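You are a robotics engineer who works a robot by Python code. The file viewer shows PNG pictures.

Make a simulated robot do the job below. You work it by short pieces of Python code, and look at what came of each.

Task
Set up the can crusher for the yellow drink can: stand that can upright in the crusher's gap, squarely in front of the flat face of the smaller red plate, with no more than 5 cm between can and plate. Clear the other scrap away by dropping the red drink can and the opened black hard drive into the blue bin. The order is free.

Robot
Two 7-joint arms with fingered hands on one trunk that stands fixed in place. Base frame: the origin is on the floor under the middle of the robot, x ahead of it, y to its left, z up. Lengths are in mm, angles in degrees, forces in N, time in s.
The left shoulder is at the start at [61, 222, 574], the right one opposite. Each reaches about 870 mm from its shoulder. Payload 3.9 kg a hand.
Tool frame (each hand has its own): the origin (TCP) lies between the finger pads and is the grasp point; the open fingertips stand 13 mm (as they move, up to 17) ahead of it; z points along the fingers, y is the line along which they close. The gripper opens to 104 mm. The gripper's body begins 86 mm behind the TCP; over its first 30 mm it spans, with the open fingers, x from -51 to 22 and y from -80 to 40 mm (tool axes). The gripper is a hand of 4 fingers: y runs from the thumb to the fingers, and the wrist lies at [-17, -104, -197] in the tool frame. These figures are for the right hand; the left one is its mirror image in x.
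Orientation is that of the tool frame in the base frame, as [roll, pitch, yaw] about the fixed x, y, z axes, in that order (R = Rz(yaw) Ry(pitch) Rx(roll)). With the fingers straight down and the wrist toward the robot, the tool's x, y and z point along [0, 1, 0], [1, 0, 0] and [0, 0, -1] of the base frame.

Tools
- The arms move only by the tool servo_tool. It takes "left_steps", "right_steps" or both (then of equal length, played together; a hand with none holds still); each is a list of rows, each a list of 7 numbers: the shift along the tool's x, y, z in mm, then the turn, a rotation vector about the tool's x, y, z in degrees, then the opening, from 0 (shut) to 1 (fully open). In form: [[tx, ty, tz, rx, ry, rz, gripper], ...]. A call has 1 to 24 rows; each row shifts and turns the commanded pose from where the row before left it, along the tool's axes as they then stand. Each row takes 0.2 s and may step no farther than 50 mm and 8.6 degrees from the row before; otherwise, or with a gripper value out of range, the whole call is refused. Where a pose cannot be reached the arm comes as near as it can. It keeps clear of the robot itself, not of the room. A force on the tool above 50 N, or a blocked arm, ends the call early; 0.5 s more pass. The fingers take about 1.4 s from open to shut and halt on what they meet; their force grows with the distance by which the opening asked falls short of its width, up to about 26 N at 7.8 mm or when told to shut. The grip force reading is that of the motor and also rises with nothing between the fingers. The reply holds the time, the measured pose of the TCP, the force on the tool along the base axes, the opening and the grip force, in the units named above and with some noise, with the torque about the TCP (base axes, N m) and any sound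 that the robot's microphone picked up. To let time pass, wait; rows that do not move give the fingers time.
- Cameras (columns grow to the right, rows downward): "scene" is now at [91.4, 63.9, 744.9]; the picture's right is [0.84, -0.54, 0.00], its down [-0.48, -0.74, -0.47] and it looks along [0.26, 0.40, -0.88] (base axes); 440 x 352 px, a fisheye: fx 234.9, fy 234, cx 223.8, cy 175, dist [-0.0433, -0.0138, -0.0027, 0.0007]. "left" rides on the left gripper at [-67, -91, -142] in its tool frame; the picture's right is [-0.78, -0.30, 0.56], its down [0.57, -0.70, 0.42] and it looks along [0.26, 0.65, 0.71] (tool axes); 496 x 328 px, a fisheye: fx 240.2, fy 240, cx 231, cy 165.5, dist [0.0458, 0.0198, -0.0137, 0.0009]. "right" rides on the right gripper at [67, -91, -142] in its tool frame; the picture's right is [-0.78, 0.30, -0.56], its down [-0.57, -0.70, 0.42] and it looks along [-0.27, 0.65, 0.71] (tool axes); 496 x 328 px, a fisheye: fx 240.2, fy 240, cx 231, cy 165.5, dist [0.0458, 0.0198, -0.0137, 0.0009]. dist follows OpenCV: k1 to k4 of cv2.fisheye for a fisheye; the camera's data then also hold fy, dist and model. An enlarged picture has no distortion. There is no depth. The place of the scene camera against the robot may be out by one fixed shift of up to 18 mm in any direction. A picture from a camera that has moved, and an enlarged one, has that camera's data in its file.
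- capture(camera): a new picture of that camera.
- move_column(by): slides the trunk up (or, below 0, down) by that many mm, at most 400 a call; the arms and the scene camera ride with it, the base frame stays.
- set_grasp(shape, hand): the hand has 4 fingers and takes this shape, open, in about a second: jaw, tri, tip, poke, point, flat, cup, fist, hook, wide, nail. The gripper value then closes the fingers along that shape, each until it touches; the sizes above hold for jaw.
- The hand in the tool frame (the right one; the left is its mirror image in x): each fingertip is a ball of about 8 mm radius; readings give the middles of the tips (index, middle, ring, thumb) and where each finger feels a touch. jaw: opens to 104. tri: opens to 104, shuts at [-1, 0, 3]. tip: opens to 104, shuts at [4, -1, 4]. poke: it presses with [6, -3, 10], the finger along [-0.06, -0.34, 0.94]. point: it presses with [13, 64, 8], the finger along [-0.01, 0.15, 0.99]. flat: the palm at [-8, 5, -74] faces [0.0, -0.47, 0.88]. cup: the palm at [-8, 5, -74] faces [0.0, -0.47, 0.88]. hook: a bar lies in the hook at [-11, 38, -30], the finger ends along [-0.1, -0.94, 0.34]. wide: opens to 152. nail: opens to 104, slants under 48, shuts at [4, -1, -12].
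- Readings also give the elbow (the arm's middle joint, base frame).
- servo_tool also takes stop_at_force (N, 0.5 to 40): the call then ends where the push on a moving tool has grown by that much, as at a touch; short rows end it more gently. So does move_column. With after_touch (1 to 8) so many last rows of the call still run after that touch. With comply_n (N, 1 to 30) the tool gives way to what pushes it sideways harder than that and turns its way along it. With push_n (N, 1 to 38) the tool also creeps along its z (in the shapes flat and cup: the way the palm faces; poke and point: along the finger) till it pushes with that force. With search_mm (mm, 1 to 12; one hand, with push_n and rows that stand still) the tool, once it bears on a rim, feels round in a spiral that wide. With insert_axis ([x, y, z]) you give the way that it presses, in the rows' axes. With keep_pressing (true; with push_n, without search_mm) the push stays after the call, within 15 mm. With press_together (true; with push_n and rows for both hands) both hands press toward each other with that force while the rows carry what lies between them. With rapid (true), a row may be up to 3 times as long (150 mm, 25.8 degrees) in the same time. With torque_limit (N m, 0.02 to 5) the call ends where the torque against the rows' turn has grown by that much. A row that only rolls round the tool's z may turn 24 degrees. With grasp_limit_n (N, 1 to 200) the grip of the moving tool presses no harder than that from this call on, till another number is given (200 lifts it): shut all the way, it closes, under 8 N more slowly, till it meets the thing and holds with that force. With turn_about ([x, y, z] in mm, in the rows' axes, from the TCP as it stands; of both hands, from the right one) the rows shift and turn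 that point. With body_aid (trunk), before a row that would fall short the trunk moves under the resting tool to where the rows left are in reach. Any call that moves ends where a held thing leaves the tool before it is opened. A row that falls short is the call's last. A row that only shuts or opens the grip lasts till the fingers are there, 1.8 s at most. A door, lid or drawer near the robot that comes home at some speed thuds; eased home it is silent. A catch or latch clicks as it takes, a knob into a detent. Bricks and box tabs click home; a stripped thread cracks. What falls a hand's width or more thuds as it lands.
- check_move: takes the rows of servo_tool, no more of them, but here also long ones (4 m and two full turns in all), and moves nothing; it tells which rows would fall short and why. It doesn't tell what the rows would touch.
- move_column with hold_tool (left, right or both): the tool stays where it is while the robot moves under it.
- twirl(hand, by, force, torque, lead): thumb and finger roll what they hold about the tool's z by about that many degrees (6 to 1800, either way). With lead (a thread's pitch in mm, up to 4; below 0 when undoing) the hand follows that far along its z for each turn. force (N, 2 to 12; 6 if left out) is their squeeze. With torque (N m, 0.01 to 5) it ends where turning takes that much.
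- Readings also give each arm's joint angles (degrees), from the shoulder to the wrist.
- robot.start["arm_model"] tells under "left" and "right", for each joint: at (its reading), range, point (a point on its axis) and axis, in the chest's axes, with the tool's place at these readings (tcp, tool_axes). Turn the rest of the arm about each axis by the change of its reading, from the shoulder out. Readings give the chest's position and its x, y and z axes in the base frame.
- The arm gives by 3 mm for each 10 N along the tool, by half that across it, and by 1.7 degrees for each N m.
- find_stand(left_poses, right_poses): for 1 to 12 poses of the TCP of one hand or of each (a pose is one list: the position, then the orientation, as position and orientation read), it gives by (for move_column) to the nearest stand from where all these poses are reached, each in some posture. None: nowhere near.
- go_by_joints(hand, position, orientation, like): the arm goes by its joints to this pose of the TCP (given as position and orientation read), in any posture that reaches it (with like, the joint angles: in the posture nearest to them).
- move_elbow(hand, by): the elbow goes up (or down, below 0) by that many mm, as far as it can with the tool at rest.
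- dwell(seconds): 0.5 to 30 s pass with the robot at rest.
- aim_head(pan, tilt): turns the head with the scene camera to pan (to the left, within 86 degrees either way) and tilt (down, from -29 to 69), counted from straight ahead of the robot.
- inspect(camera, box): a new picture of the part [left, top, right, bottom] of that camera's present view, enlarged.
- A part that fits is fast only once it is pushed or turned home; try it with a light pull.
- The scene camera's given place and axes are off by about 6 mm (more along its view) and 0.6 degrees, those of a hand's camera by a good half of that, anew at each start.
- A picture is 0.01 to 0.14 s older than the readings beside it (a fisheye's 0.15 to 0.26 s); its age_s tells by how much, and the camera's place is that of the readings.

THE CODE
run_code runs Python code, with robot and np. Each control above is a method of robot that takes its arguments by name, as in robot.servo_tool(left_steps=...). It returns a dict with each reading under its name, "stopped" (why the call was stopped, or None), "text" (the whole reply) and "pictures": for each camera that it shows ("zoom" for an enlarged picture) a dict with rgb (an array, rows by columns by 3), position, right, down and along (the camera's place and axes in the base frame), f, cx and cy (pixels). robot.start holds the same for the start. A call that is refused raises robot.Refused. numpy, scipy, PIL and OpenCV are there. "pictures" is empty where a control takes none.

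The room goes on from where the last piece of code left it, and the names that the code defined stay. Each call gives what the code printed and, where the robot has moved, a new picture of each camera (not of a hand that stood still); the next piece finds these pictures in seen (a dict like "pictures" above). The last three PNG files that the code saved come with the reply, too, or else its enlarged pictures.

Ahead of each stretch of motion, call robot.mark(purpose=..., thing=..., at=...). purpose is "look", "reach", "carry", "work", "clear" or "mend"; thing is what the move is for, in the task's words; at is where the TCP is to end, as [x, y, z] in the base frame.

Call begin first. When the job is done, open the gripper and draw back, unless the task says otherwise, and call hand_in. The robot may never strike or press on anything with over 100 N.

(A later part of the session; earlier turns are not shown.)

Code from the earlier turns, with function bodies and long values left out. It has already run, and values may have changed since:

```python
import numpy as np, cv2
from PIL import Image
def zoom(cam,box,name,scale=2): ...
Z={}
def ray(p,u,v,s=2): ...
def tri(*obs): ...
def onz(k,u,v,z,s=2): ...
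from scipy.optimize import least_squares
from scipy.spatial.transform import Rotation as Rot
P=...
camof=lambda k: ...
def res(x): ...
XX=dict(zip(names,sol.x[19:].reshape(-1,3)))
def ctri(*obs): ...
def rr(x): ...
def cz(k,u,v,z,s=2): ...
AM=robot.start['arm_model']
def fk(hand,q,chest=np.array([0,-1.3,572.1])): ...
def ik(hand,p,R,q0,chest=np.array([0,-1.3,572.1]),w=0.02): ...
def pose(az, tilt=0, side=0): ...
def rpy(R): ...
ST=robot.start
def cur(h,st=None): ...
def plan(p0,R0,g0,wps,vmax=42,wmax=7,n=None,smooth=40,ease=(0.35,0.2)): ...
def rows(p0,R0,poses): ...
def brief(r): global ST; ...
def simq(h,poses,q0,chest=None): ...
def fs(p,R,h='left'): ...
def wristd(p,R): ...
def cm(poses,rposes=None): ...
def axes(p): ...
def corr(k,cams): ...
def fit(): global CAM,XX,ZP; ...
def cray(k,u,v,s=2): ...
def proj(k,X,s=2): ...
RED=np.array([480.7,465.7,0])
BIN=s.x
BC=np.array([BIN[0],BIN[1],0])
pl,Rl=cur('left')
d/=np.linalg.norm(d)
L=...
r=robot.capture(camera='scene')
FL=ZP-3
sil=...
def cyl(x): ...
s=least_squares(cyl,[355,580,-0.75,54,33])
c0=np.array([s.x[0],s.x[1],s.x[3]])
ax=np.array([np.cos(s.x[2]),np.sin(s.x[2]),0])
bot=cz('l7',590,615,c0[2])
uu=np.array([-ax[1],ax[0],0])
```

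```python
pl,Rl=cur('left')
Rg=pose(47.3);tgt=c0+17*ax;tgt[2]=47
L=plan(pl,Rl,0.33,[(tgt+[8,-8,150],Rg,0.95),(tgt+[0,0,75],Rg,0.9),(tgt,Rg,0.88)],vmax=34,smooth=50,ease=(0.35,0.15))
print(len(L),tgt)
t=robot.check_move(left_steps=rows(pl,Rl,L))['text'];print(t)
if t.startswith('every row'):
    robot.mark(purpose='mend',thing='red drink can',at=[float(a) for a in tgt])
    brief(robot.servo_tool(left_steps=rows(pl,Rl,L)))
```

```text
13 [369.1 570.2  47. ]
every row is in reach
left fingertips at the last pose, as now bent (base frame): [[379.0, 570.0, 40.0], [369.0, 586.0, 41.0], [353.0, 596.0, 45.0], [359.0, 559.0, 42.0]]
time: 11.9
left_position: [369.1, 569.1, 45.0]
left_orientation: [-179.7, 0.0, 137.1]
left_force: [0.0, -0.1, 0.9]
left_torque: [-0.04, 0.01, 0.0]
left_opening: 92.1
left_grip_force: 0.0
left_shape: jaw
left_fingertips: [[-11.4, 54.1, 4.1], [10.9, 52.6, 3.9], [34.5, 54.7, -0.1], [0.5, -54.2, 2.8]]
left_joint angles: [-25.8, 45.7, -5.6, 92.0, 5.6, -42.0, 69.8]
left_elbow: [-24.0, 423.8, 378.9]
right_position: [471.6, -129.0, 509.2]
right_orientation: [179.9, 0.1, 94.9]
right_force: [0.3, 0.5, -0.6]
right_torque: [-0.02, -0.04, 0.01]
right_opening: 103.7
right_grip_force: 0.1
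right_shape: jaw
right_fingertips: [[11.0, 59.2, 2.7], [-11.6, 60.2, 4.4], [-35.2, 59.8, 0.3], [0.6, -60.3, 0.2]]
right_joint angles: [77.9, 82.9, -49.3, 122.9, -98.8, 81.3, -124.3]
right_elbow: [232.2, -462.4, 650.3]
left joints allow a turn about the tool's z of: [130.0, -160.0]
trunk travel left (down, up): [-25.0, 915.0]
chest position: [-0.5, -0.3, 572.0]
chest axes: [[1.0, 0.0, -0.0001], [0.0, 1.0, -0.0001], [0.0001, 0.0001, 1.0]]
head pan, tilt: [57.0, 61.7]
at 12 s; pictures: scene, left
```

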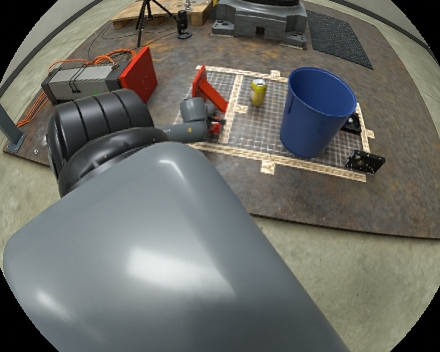

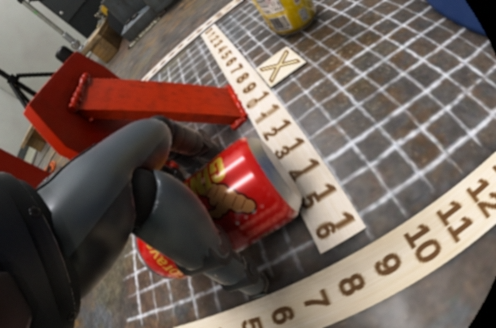

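```python
def brief(r,keys=('time','left_position','left_orientation','left_force','left_mean force','left_torque','left_opening','left_grip_force','left_shape','left_fingertips','left_touch','left_joint angles','left_elbow','chest position','heard','stopped','trunk')):
    global ST
    ST=r
    for l in r['text'].split('\n'):
        if not l.startswith('right') and not l.startswith('chest axes') and not l.startswith('head'): print(l)
brief(robot.servo_tool(left_steps=[[0,0,0,0,0,0,0]],grasp_limit_n=16))
Z['l8']=zoom('left',[120,110,330,310],'l8.png')
```

```text
time: 13.8
left_position: [369.3, 569.2, 45.3]
left_orientation: [-179.7, 0.0, 137.1]
left_force: [0.7, 0.3, 0.2]
left_mean force: [-0.1, 0.06, -0.13]
left_torque: [0.01, -0.01, -0.05]
left_opening: 53.6
left_grip_force: 16.2
left_shape: jaw
left_fingertips: [[-10.3, 34.9, 4.2], [11.7, 30.9, 4.5], [31.2, 29.1, 1.4], [0.0, -38.1, 2.6]]
left_touch: [[-11.7, 33.0, -9.7], [10.1, 25.0, 0.9], [31.2, 23.5, -1.9], [-0.5, -32.2, -5.4]]
left_joint angles: [-25.7, 45.7, -5.5, 92.0, 5.7, -42.1, 69.8]
left_elbow: [-24.0, 423.8, 378.9]
left joints allow a turn about the tool's z of: [130.0, -160.0]
trunk travel left (down, up): [-25.0, 915.0]
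chest position: [-0.5, -0.4, 572.0]
at 14 s; pictures: scene, left, l8.png
```

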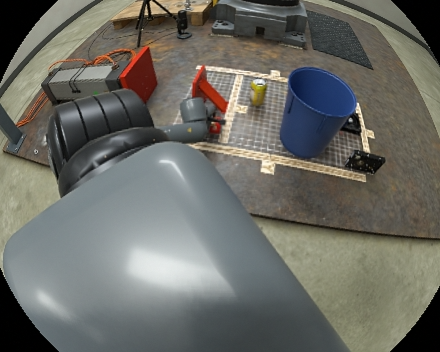

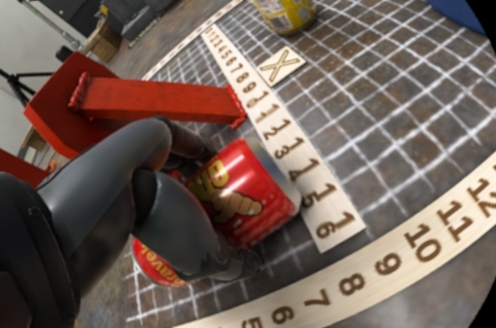

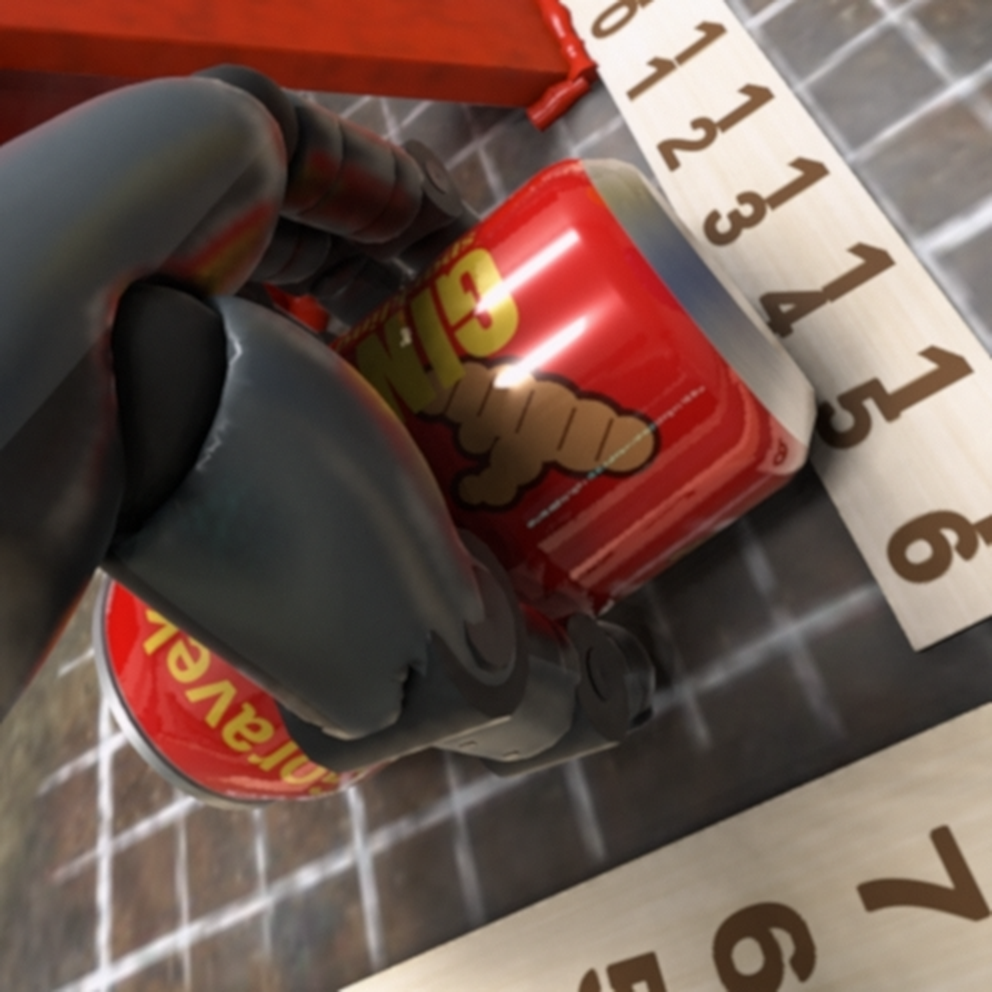

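```python
pl,Rl=cur('left')
Rb=pose(40);tb=BC-12*Rb[:,0]
d=tb-pl;d[2]=0;d/=np.linalg.norm(d)
L=plan(pl,Rl,0,[(pl+[0,-6,90],Rl,0),(pl+d*150+[0,0,290],pose(44),0),(tb-20*d+[0,0,375],Rb,0),(tb+[0,0,300],Rb,0),(tb+[0,0,205],Rb,0)],smooth=70,ease=(0.25,0.2))
print(len(L))
for p,R,g in L:
    e=p+R@np.array([-48,0,0]);print(p,'end to rim',round(np.linalg.norm(e[:2]-BC[:2])-20-BIN[3]),'over rim',round(p[2]-25-BIN[2]))
t=robot.check_move(left_steps=rows(pl,Rl,L))['text'];print(t)
```

```text
21
[369.3 568.5  55.5] end to rim 185 over rim -259
[369.3 566.9  79.2] end to rim 184 over rim -236
[370.9 563.5 115.7] end to rim 180 over rim -199
[380.9 554.7 152.4] end to rim 167 over rim -163
[398.9 540.9 186. ] end to rim 144 over rim -129
[418.3 526.4 219. ] end to rim 120 over rim -96
[437.6 512.  252. ] end to rim 96 over rim -63
[456.9 497.5 285. ] end to rim 72 over rim -30
[477.  482.2 316.3] end to rim 47 over rim 1
[502.2 462.5 336.8] end to rim 15 over rim 22
[532.7 438.2 346.2] end to rim -24 over rim 31
[564.1 413.  353.6] end to rim -64 over rim 39
[595.4 387.9 361. ] end to rim -103 over rim 46
[626.5 363.  367.6] end to rim -130 over rim 53
[651.1 343.2 361.4] end to rim -106 over rim 46
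[663.8 333.1 331.2] end to rim -90 over rim 16
[669.3 328.6 291.5] end to rim -83 over rim -24
[670.6 327.6 256.5] end to rim -82 over rim -58
[670.7 327.5 230.4] end to rim -82 over rim -85
[670.7 327.5 213.2] end to rim -82 over rim -102
[670.7 327.5 205. ] end to rim -82 over rim -110
every row is in reach
left fingertips at the last pose, as now bent (base frame): [[704.0, 344.0, 202.0], [687.0, 357.0, 202.0], [672.0, 372.0, 205.0], [642.0, 304.0, 203.0]]
at 14 s; pictures: scene
```

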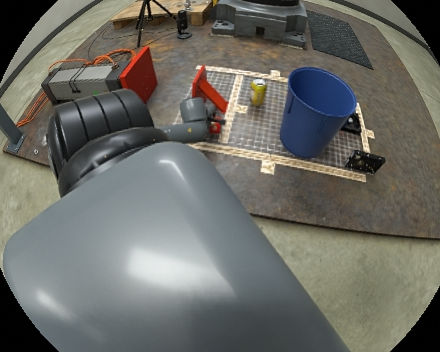

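```python
L=plan(pl,Rl,0,[(pl+[0,-6,90],Rl,0),(pl+d*145+[0,0,305],pose(44),0),(tb-15*d+[0,0,380],Rb,0),(tb+[0,0,300],Rb,0),(tb+[0,0,208],Rb,0)],smooth=70,ease=(0.25,0.2))
robot.mark(purpose='carry',thing='red drink can',at=[671,328,208])
brief(robot.servo_tool(left_steps=rows(pl,Rl,L)))
```

```text
time: 18.5
left_position: [670.9, 328.9, 210.1]
left_orientation: [180.0, 0.2, 130.4]
left_force: [0.2, 0.2, -0.4]
left_torque: [-0.03, 0.03, -0.04]
left_opening: 44.0
left_grip_force: 15.6
left_shape: jaw
left_fingertips: [[-10.2, 30.1, 2.8], [10.6, 26.9, 4.4], [32.6, 27.6, -0.4], [0.6, -29.1, 1.5]]
left_touch: [[-10.8, 32.9, -11.8], [11.6, 22.6, -0.6], [31.3, 23.9, -2.5], [0.0, -30.2, -17.5]]
left_joint angles: [35.0, 45.2, -42.6, 83.1, 20.4, -75.5, 79.3]
left_elbow: [252.0, 396.6, 416.0]
left joints allow a turn about the tool's z of: [120.0, -70.0]
trunk travel left (down, up): [-25.0, 915.0]
chest position: [0.9, -0.3, 571.6]
at 18 s; pictures: scene, left
```

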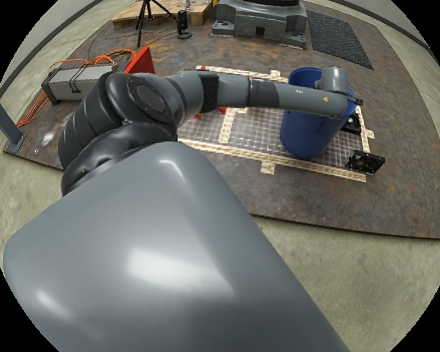

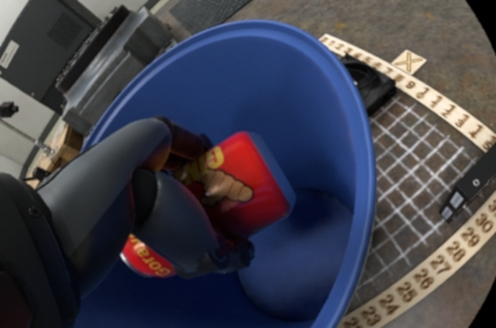

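```python
robot.mark(purpose='clear',thing='red drink can',at=[671,328,208])
brief(robot.servo_tool(left_steps=[[0,0,0,0,0,0,0.85]]))
Z['l9']=zoom('left',[400,110,496,250],'l9.png')
Z['r4']=zoom('right',[85,85,175,160],'r4.png')
```

```text
time: 20.1
left_position: [670.9, 328.8, 210.6]
left_orientation: [179.9, 0.3, 130.4]
left_force: [0.7, 0.6, -0.5]
left_mean force: [-0.08, 0.06, 0.21]
left_torque: [-0.03, 0.0, 0.0]
left_opening: 86.0
left_grip_force: 0.0
left_shape: jaw
left_fingertips: [[-12.7, 52.1, 4.0], [11.0, 52.4, 4.7], [34.2, 52.1, 0.3], [0.4, -52.9, 2.4]]
left_joint angles: [35.0, 45.2, -42.6, 83.2, 20.4, -75.5, 79.3]
left_elbow: [252.0, 396.6, 416.0]
left joints allow a turn about the tool's z of: [120.0, -70.0]
trunk travel left (down, up): [-25.0, 915.0]
chest position: [0.9, -0.3, 571.5]
heard: thud
at 21 s; pictures: scene, left, l9.png, r4.png
```

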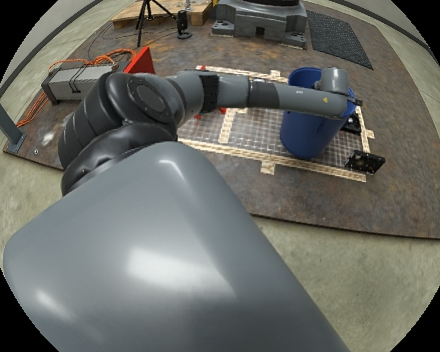

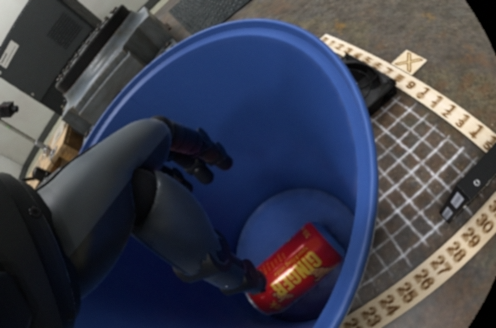

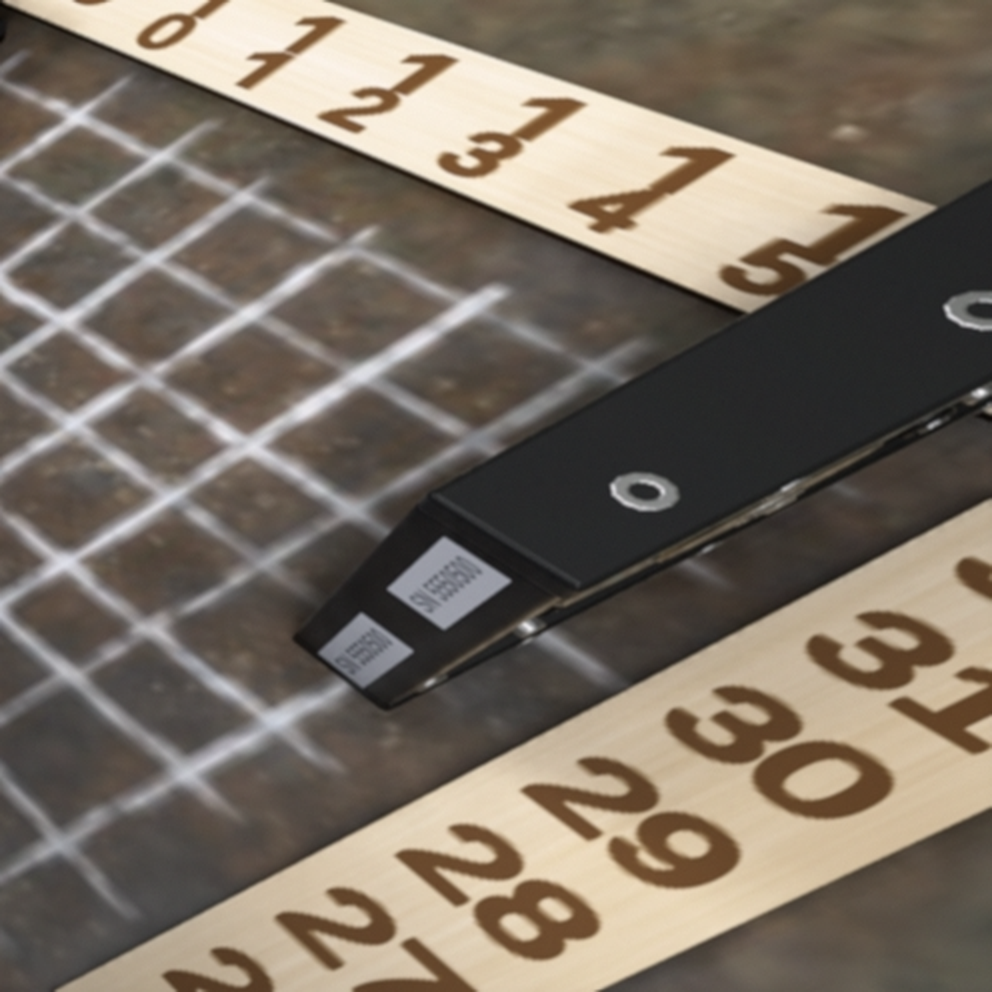

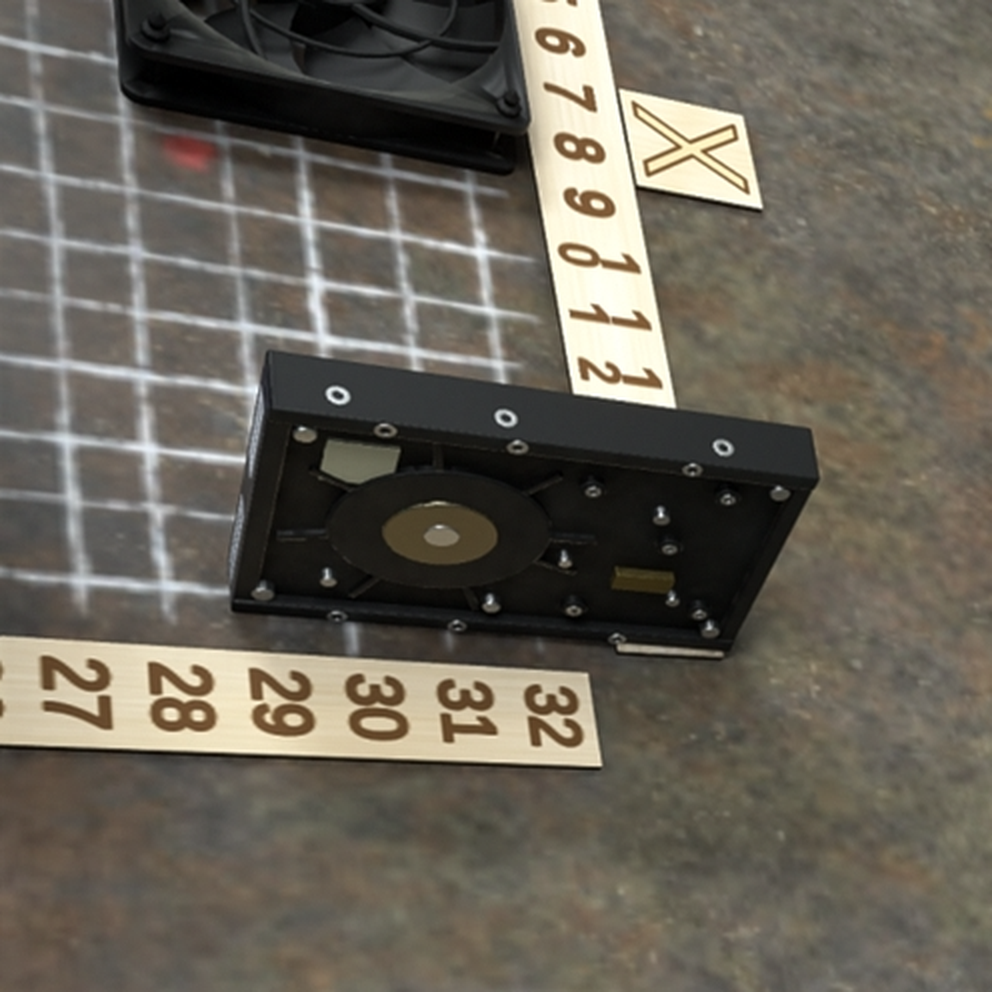

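```python
P['sc1'][1].extend([('l9',644,492),('r4',338,395)])
P['sc2'][1].extend([('l9',980,310),('r4',505,417)])
P['sc3'][1].extend([('r4',723,447)])
P['32a'][1].append(('r4',587,673));P['32b'][1].append(('r4',601,767))
P['X2a'][1].append(('r4',762,210));P['X2b'][1].append(('r4',746,114))
fit()
A=ctri(('r1',464,751),('s1',290,550),('l9',431,494),('r4',268,351));B=ctri(('r1',472,801),('s1',296,584),('l9',581,585),('r4',271,408))
C=ctri(('r1',830,722),('s1',643,608),('l1',736,229),('r4',811,429));D=ctri(('r1',843,766),('s1',649,645),('l1',768,223),('r4',819,479))
E=ctri(('l9',293,638),('l1',711,494));F=ctri(('r1',401,902),('s1',186,697),('l9',386,711),('r4',231,610))
for x in (A,B,C,D,E,F):print(x)
A,B,C,D=A[0],B[0],C[0],D[0]
HC=(A+B+C+D)/4;HTOP=HC[2];HC[2]=0
HL=(C+D-A-B);HL[2]=0;HL/=np.linalg.norm(HL);HN=np.array([-HL[1],HL[0],0]);HAZ=np.degrees(np.arctan2(HN[1],HN[0]))
print(HC,HTOP,HAZ,'thick',(A-B)@HN,(C-D)@HN, 'near end',((A+B)/2-HC)@HN,((A+B)/2-HC)@HL)
s=least_squares(rr,[620,320,280,110]);BIN=s.x;print(BIN);BC=np.array([BIN[0],BIN[1],0])
```

```text
46.56084683783285 [[3.64, -10.15, -3.86, -0.45, 0.0, 0.01], [0.17, -2.24, -3.76, -0.49, 0.39, -0.26], [-1.69, -0.16, 3.49, -0.09, -0.05, -0.44]] 25.048823916593413 1.8978684374815598
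red [479.6 465.6 142.9]
yel [619.4 593.1 145.7]
sc1 [739.7 136.  123.9]
sc2 [768.8 105.4 125.2]
sc3 [809.4  62.  127.4]
101.70748110981707 25.46732482178123
(array([738. , 156.1, 121.7]), [0.5, 0.5, 0.3, 0.7])
(array([724.1, 143. , 122.4]), [1.1, 1.2, 0.6, 0.7])
(array([837.6,  49.8, 127.3]), [0.2, 0.4, 0.9, 0.6])
(array([824.4,  36.8, 126.5]), [0.6, 0.7, 0.9, 1.2])
(array([737.7, 153.7,  25.8]), [1.1, 1.1])
(array([724.8, 140.7,  23.5]), [0.1, 0.7, 0.2, 0.5])
[781.   96.4   0. ] 124.47500000000001 43.24999439018604 thick 19.100253652915764 18.521875635136713 near end -2.2717938641392266e-14 -72.93672771656267
[662.6 338.7 290.5 121.4]
at 21 s; pictures: none, as the robot has not moved
```

```python
q7=[-14.6, 63.1, -9.0, 113.8, 22.9, -60.7, 64.6]
def axes_fk(hand,q,chest):
    m=AM[hand]; T=np.eye(4); out=[]
    for i in range(7):
        a=np.array(m['axis'][i]);a/=np.linalg.norm(a);p=np.array(m['point'][i])
        out.append((T[:3,:3]@p+T[:3,3]+chest,T[:3,:3]@a))
        R=Rot.from_rotvec(a*np.radians(q[i]-m['at'][i])).as_matrix()
        Ti=np.eye(4);Ti[:3,:3]=R;Ti[:3,3]=p-R@p;T=T@Ti
    return out
J=axes_fk('left',q7,np.array([0,-1.4,572]))
im=np.ascontiguousarray(cv2.resize(Z['s7']['rgb'],None,fx=2,fy=2))
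def line(im,k,a,b,col):
    uv=proj(k,[a,b]).astype(int);cv2.line(im,tuple(map(int,uv[0])),tuple(map(int,uv[1])),col,2)
w,a6=J[5];print(w,a6,J[6])
for t in range(-100,101,20):
    cv2.circle(im,tuple(map(int,proj('s7',w+a6*t)[0])),4,(255,0,0) if t>0 else (0,255,0),-1)
line(im,'s7',J[4][0],w,(255,255,0));line(im,'s7',w,w-J[6][1]*150,(0,255,255))
print(Z['s7']['f']*2/((w-Z['s7']['position'])@Z['s7']['along']),'px per mm')
Image.fromarray(im).save('w.png')
Z['s10']=zoom('scene',[270,50,400,180],'s10.png')
```

```text
[385.3 426.1 397.1] [-0.4 -0.7 -0.5] (array([413.3, 443.7, 353.2]), array([-0.5, -0.3,  0.8]))
3.209080992360007 px per mm
at 21 s; pictures: w.png, s10.png
```

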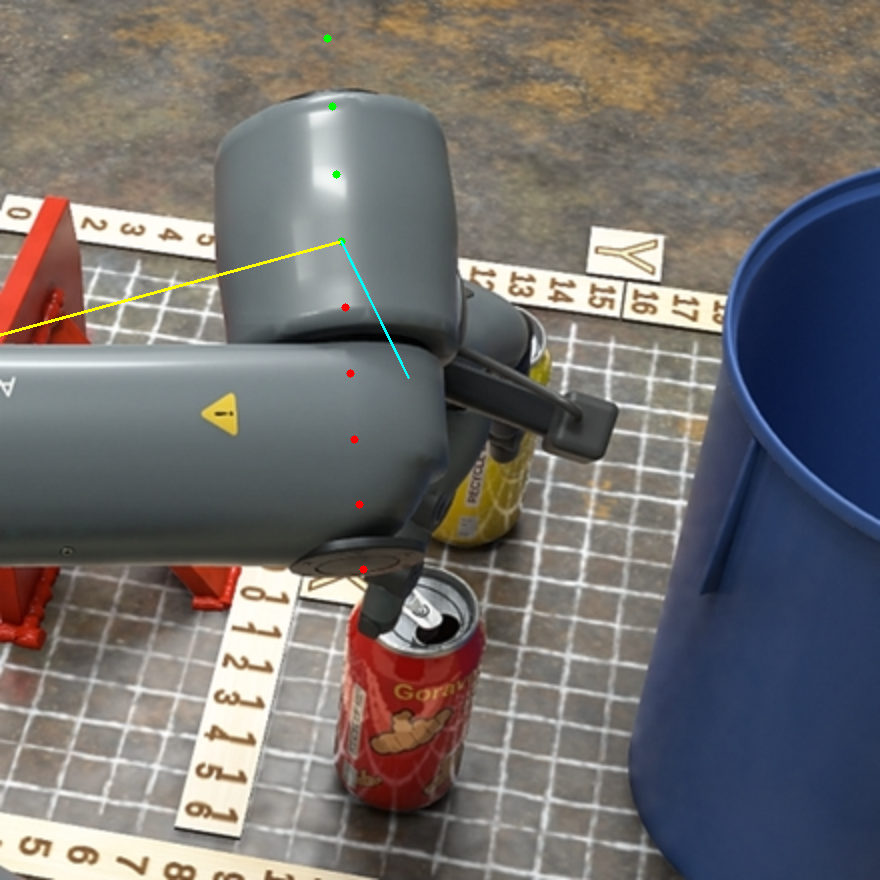

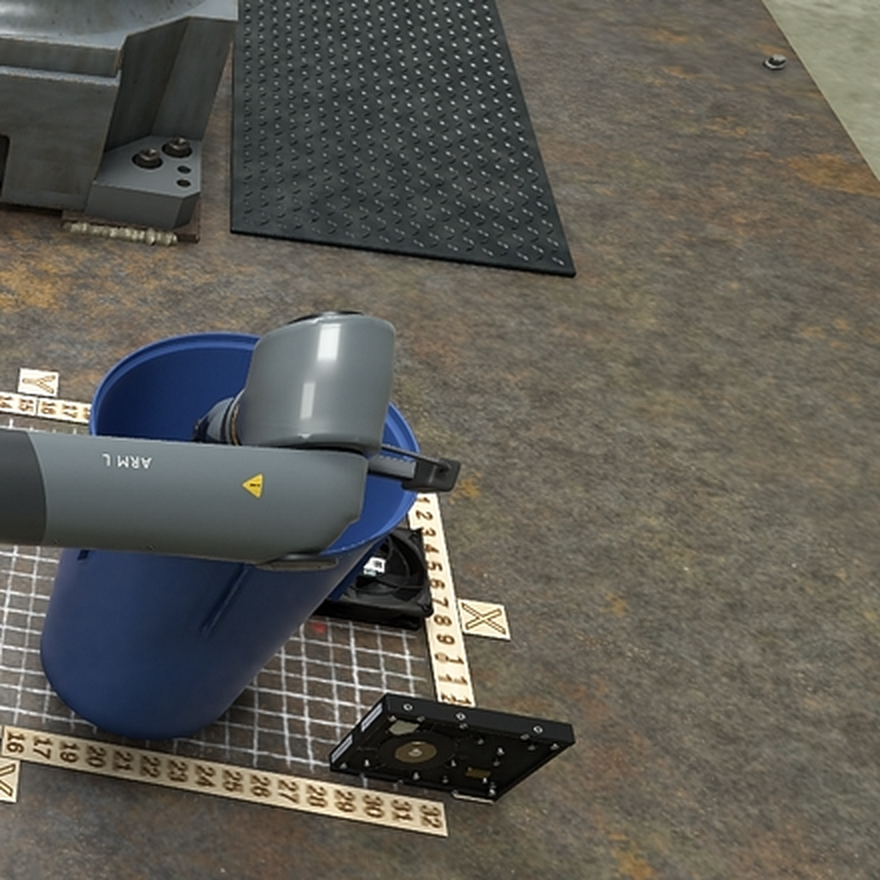

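```python
U=np.array([0.7071,0.7071,0]);N=np.array([-0.7071,0.7071,0])
PC=np.array([412,718,0.])  # small plate flat face centre
def dbox(X,c,half):
    q=np.abs(np.c_[(X-c)@U,(X-c)@N,X[:,2]-c[2]])-half
    return np.linalg.norm(np.maximum(q,0),axis=1)+np.minimum(q.max(1),0)
def dbin(X):
    r=np.linalg.norm(X[:,:2]-BC[:2],axis=1);z=X[:,2]
    a=np.array([90,22.]);b=np.array([118,290.]);Q=np.c_[r,z]
    t=np.clip((Q-a)@(b-a)/((b-a)@(b-a)),0,1)
    return np.linalg.norm(Q-a-t[:,None]*(b-a),axis=1)-4
def spheres(q,p,R,g,chest):
    J=axes_fk('left',q,chest);w,a6=J[5];S=[]
    for t in (-15,10,40,70): S.append((w+a6*t,42,'wrist'))
    for t in np.linspace(0,1,9): S.append(((w+65*a6)*(1-t)+(J[4][0]+30*a6)*t,40,'forearm'))
    S.append((J[3][0],65,'elbow'))
    for t in (40,70,100): S.append((w-J[6][1]*t,36,'neck'))
    o=8+52*g
    for x in (-12,12,38):
        for y,z in ((o,3),(o+5,-20),(max(o+3,40),-45),(30,-80),(28,-100),(0,-105),(-30,-110)): S.append((p+R@np.array([x,y,z]),13,'hand'))
    for y,z,r in ((-o,3,11),(-o,-25,13),(-50,-60,16),(-62,-100,18)): S.append((p+R@np.array([0,y,z]),r,'thumb'))
    S.append((p+R@np.array([-70,-98,-150]),26,'cam'))
    return S
def clear(poses,q0=None,chest=None,extra=None,show=True):
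    q=np.array(ST['left_joint angles'] if q0 is None else q0,float)
    for p,R,g in poses:
        ch=np.array(ST['chest position']) if chest is None else chest
        q,e,er=ik('left',p,R,q,ch)
        S=spheres(q,p,R,g,ch)+(extra(p,R) if extra else []);X=np.array([s[0] for s in S]);r=np.array([s[1] for s in S])
        D={'bin':dbin(X)-r,'small':dbox(X,PC-6.5*N+[0,0,108],np.array([80,6.5,87]))-r,'big':dbox(X,np.array([225,905,140.])+14*N,np.array([130,14,125]))-r}
        if show: print(p.round(0),q.round(0),round(e,1),{k:(int(v.min()),S[v.argmin()][2]) for k,v in D.items()})
    return q
pl,Rl=cur('left')
Rh=pose(HAZ,0,-27);th=HC-4*HL+[0,0,98]
L=plan(pl,Rl,0.85,[(pl+[3,-5,140],Rl,0.8),(np.array([745,160,362.]),pose(HAZ,0,-10),0.7),(th+[-5,-5,170],pose(HAZ,0,-22),0.65),(th+[0,0,80],Rh,0.6)],smooth=60)
print(len(L));clear(L+[(th+[0,0,40],Rh,0.6),(th,Rh,0.6)],chest=np.array([0,-1,555.]))
print(robot.check_move(left_steps=rows(pl,Rl,L+[(th+[0,0,40],Rh,0.6),(th,Rh,0.6)]))['text'])
```

```text
16
[671. 328. 225.] [ 36.  47. -41.  86.  22. -79.  78.] 0.0 {'bin': (33, 'hand'), 'small': (283, 'elbow'), 'big': (388, 'elbow')}
[672. 327. 252.] [ 37.  48. -39.  89.  24. -82.  77.] 0.0 {'bin': (36, 'hand'), 'small': (284, 'elbow'), 'big': (389, 'elbow')}
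[673. 326. 292.] [ 40.  49. -37.  91.  26. -87.  75.] 0.0 {'bin': (43, 'hand'), 'small': (288, 'elbow'), 'big': (392, 'elbow')}
[674. 322. 330.] [ 43.  50. -36.  93.  29. -91.  74.] 0.0 {'bin': (53, 'hand'), 'small': (294, 'elbow'), 'big': (399, 'elbow')}
[683. 302. 350.] [ 46.  48. -36.  92.  29. -93.  75.] 0.0 {'bin': (59, 'thumb'), 'small': (303, 'elbow'), 'big': (415, 'elbow')}
[698. 267. 355.] [ 49.  44. -38.  89.  28. -93.  78.] 0.0 {'bin': (48, 'thumb'), 'small': (315, 'elbow'), 'big': (439, 'elbow')}
[714. 231. 357.] [ 53.  39. -40.  85.  26. -93.  81.] 0.0 {'bin': (47, 'hand'), 'small': (331, 'elbow'), 'big': (466, 'elbow')}
[730. 194. 359.] [ 56.  35. -41.  80.  25. -92.  84.] 0.0 {'bin': (44, 'hand'), 'small': (352, 'elbow'), 'big': (495, 'elbow')}
[745. 161. 353.] [ 58.  30. -43.  76.  24. -89.  87.] 0.0 {'bin': (45, 'hand'), 'small': (370, 'elbow'), 'big': (518, 'elbow')}
[755. 136. 328.] [ 57.  27. -45.  72.  21. -84.  91.] 0.0 {'bin': (47, 'hand'), 'small': (375, 'elbow'), 'big': (526, 'elbow')}
[765. 114. 296.] [ 56.  24. -47.  69.  19. -77.  95.] 0.0 {'bin': (60, 'hand'), 'small': (378, 'elbow'), 'big': (532, 'elbow')}
[772.  99. 261.] [ 54.  22. -48.  64.  16. -70. 100.] 0.0 {'bin': (64, 'hand'), 'small': (381, 'elbow'), 'big': (537, 'elbow')}
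[775.  97. 228.] [ 52.  20. -50.  61.  13. -64. 103.] 0.0 {'bin': (52, 'hand'), 'small': (380, 'elbow'), 'big': (536, 'elbow')}
[777.  98. 203.] [ 51.  19. -51.  57.  12. -59. 105.] 0.0 {'bin': (50, 'hand'), 'small': (380, 'elbow'), 'big': (536, 'elbow')}
[778.  99. 186.] [ 50.  18. -52.  55.  10. -55. 106.] 0.0 {'bin': (50, 'hand'), 'small': (382, 'elbow'), 'big': (538, 'elbow')}
[778.  99. 178.] [ 50.  18. -52.  53.  10. -54. 107.] 0.0 {'bin': (50, 'hand'), 'small': (383, 'elbow'), 'big': (539, 'elbow')}
[778.  99. 138.] [ 50.  14. -54.  43.   8. -47. 110.] 0.0 {'bin': (54, 'hand'), 'small': (399, 'elbow'), 'big': (556, 'elbow')}
[778.  99.  98.] [ 53.   8. -59.  27.   8. -37. 114.] 0.0 {'bin': (58, 'hand'), 'small': (433, 'elbow'), 'big': (591, 'elbow')}
every row is in reach
left fingertips at the last pose, as now bent (base frame): [[824.0, 126.0, 98.0], [810.0, 141.0, 88.0], [795.0, 158.0, 81.0], [739.0, 63.0, 94.0]]
at 21 s; pictures: scene
```

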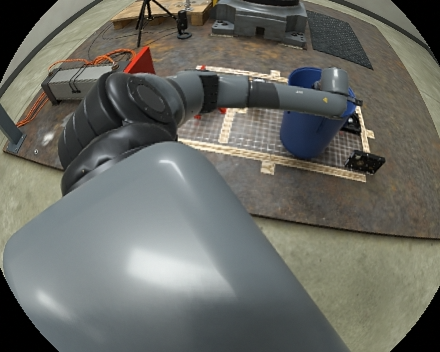

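```python
robot.mark(purpose='reach',thing='opened black hard drive',at=[float(a) for a in th])
brief(robot.servo_tool(left_steps=rows(pl,Rl,L)))
Z['l10']=zoom('left',[190,130,390,328],'l10.png')
Z['r5']=zoom('right',[60,50,190,170],'r5.png')
print(proj('l10',[XX['sc1'],XX['sc2'],XX['sc3']]))
```

```text
time: 25.0
left_position: [777.2, 100.0, 176.4]
left_orientation: [179.7, 26.8, 133.0]
left_force: [-0.3, -0.3, 0.8]
left_torque: [-0.01, 0.01, -0.01]
left_opening: 61.5
left_grip_force: 0.0
left_shape: jaw
left_fingertips: [[-9.5, 39.1, 3.8], [11.0, 38.9, 3.7], [33.4, 39.8, -0.3], [0.3, -40.7, 3.1]]
left_joint angles: [49.6, 16.2, -52.7, 49.4, 8.5, -51.0, 108.1]
left_elbow: [317.8, 243.3, 408.1]
left joints allow a turn about the tool's z of: [80.0, -30.0]
trunk travel left (down, up): [-25.0, 915.0]
chest position: [0.9, -0.3, 572.0]
[[  3.6 526.4]
 [170.8 461.3]
 [399.8 373.7]]
at 25 s; pictures: scene, left, l10.png, r5.png
```

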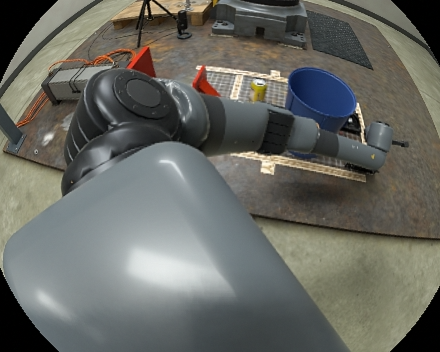

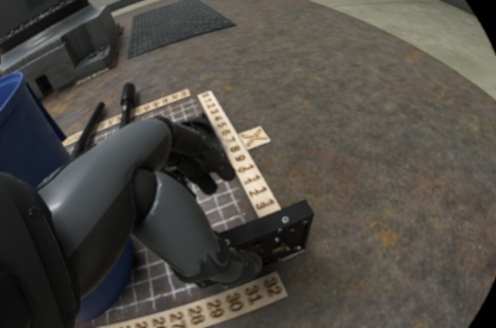

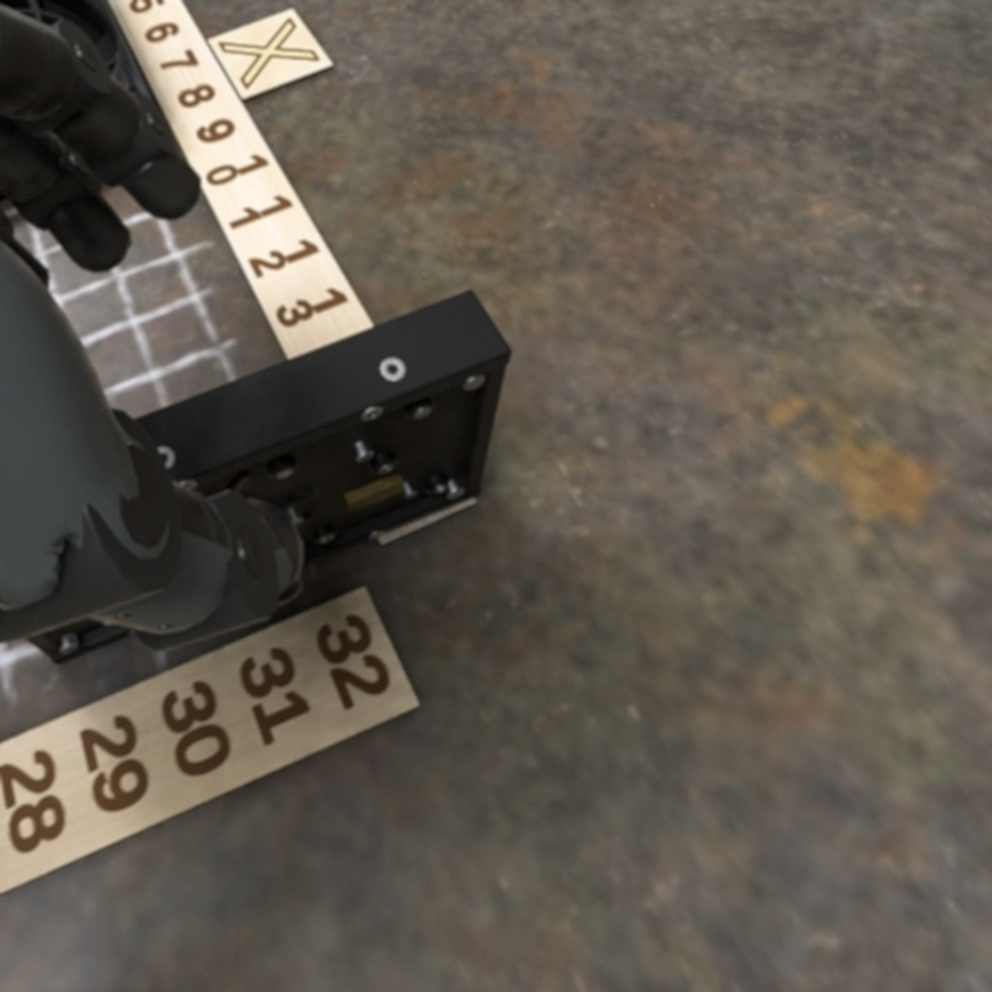

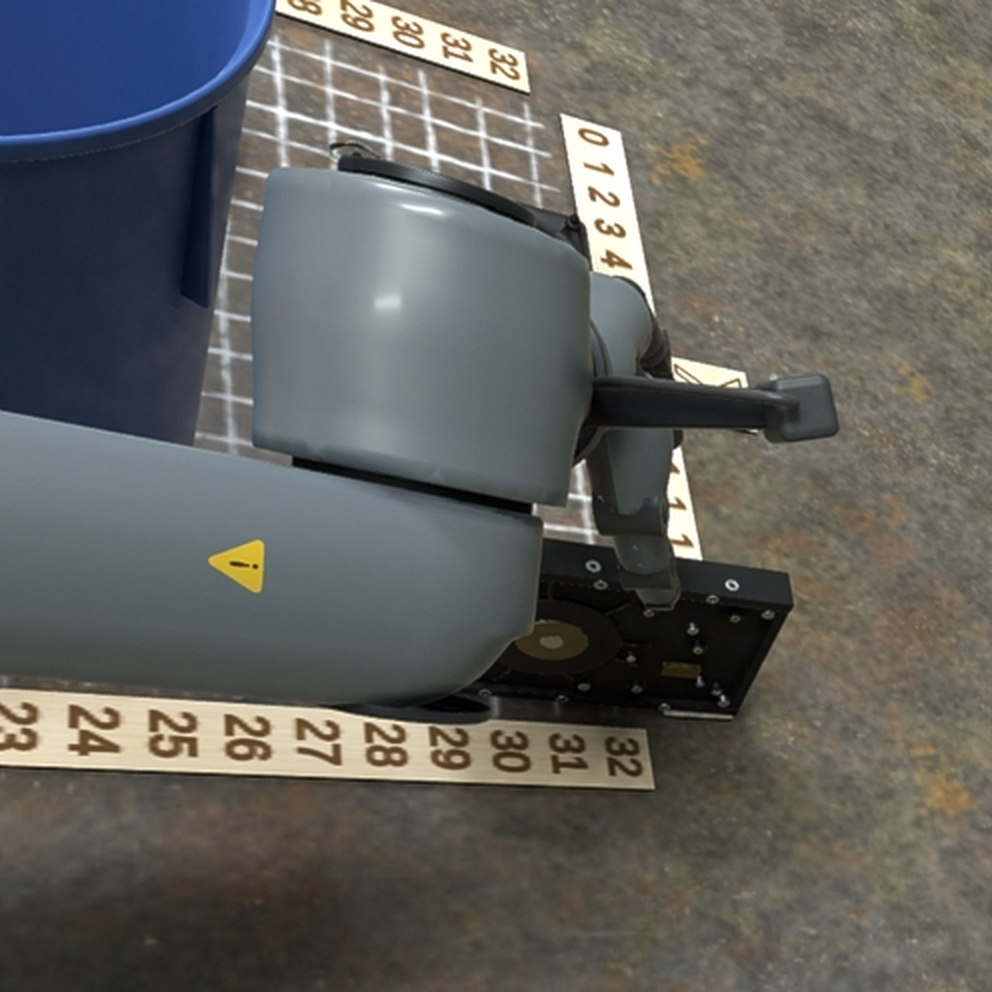

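```python
P['sc2'][1].append(('l10',162,458));P['sc3'][1].append(('l10',392,369))
P['32a'][1].append(('l10',366,587));P['32b'][1].append(('l10',419,706))
P['X2a'][1].append(('l10',332,66));P['X2b'][1].append(('l10',293,9))
fit()
A=ctri(('r1',464,751),('s1',290,550),('l9',431,494),('r4',268,351))[0];B=ctri(('r1',472,801),('s1',296,584),('l9',581,585),('r4',271,408))[0]
C=ctri(('r1',830,722),('s1',643,608),('l10',472,290),('r4',811,429));D=ctri(('r1',843,766),('s1',649,645),('l10',511,352),('r4',819,479));print(C,D);C=C[0];D=D[0]
HC=(A+B+C+D)/4;HTOP=HC[2];HC[2]=0
HL=(C+D-A-B);HL[2]=0;HL/=np.linalg.norm(HL);HN=np.array([-HL[1],HL[0],0]);HAZ=np.degrees(np.arctan2(HN[1],HN[0]))
print(HC,HTOP,HAZ)
pl,Rl=cur('left')
Rh=pose(HAZ,0,-27);th=HC-4*HL+[0,0,98]
L=plan(pl,Rl,0.6,[(th+[0,0,40],Rh,0.6),(th,Rh,0.5)],vmax=22,smooth=15,ease=(0.35,0.2))
t=robot.check_move(left_steps=rows(pl,Rl,L))['text'];print(len(L),th,t)
if t.startswith('every row'):
    brief(robot.servo_tool(left_steps=rows(pl,Rl,L)))
    Z['l11']=zoom('left',[150,110,350,310],'l11.png')
```

```text
51.021195826447666 [[4.55, -9.81, -5.17, -0.52, -0.07, 0.1], [1.47, -2.24, -3.27, -0.49, 0.29, -0.37], [-2.46, -0.39, 3.97, -0.0, 0.02, -0.51]] 24.77972166321681 1.4345116699843194
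red [480.1 465.  142.3]
yel [619.8 593.  144.9]
sc1 [740.1 136.4 124.4]
sc2 [768.9 106.2 126.2]
sc3 [810.   62.9 128. ]
101.47336298918223 25.463589634716968
(array([837.8,  50.6, 128.8]), [0.2, 0.5, 0.7, 0.0]) (array([824.2,  37.6, 128.4]), [0.5, 0.9, 0.9, 0.5])
[781.2  97.    0. ] 125.625 43.27020994492552
7 [778.5  99.9  98. ] every row is in reach
left fingertips at the last pose, as now bent (base frame): [[814.0, 118.0, 99.0], [802.0, 132.0, 89.0], [788.0, 148.0, 83.0], [750.0, 70.0, 95.0]]
time: 27.0
left_position: [778.3, 100.3, 97.5]
left_orientation: [180.0, 27.0, 133.4]
left_force: [0.4, -0.1, -1.1]
left_torque: [0.01, -0.04, -0.01]
left_opening: 51.8
left_grip_force: 0.0
left_shape: jaw
left_fingertips: [[-10.8, 33.5, 4.0], [10.8, 34.0, 3.1], [31.7, 34.8, 0.7], [-0.1, -34.9, 2.1]]
left_joint angles: [59.0, 3.2, -90.0, 14.5, 33.9, -28.8, 121.5]
left_elbow: [321.1, 165.8, 417.7]
left joints allow a turn about the tool's z of: [10.0, 0.0]
trunk travel left (down, up): [-25.0, 915.0]
chest position: [0.8, -1.0, 571.5]
at 27 s; pictures: scene, left, l11.png
```

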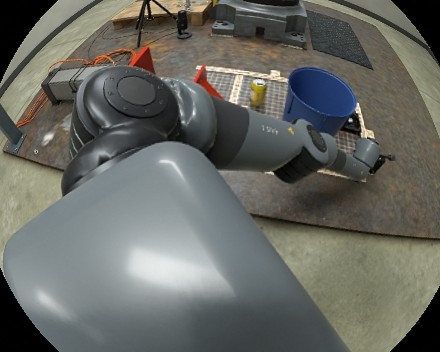

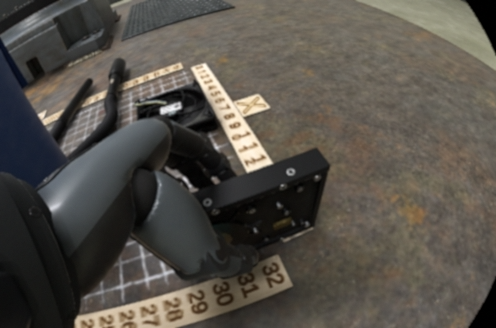

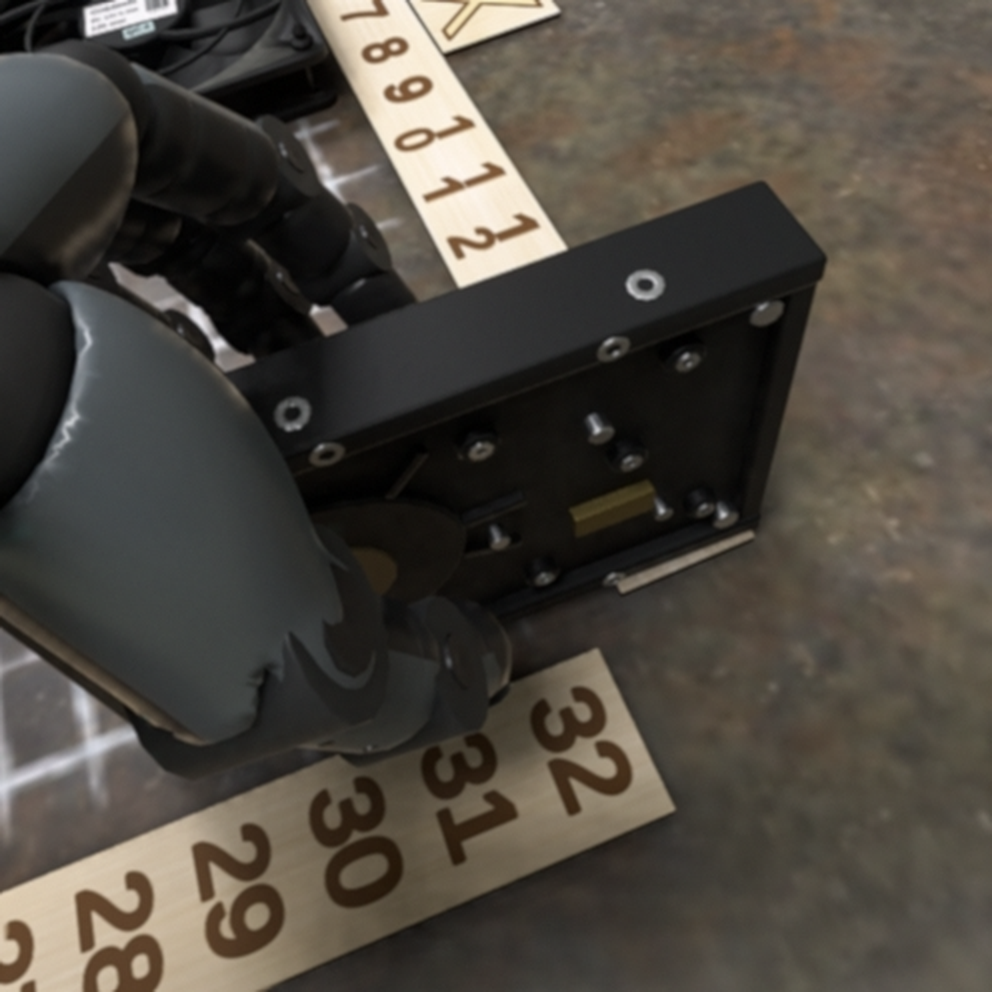

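```python
brief(robot.servo_tool(left_steps=[[0,0,0,0,0,0,0]],grasp_limit_n=200))
Z['l12']=zoom('left',[150,110,350,310],'l12.png')
```

```text
time: 29.5
left_position: [778.0, 100.3, 97.1]
left_orientation: [179.8, 26.9, 133.1]
left_force: [0.0, 0.9, -0.3]
left_mean force: [0.31, 0.15, 0.14]
left_torque: [0.01, -0.03, 0.0]
left_opening: 15.4
left_grip_force: 26.0
left_shape: jaw
left_fingertips: [[-7.8, 14.7, 3.8], [11.2, 14.8, 3.4], [30.8, 13.5, -0.4], [0.3, -15.9, 2.3]]
left_touch: [[-8.6, 10.1, 4.9], [10.7, 9.0, 2.7], [29.5, 7.9, -0.3], [0.5, -10.0, 2.4]]
left_joint angles: [59.0, 3.2, -90.0, 14.4, 33.6, -28.8, 121.5]
left_elbow: [321.1, 165.8, 417.7]
left joints allow a turn about the tool's z of: [10.0, 0.0]
trunk travel left (down, up): [-25.0, 915.0]
chest position: [0.9, -1.0, 571.5]
at 29 s; pictures: scene, left, l12.png
```

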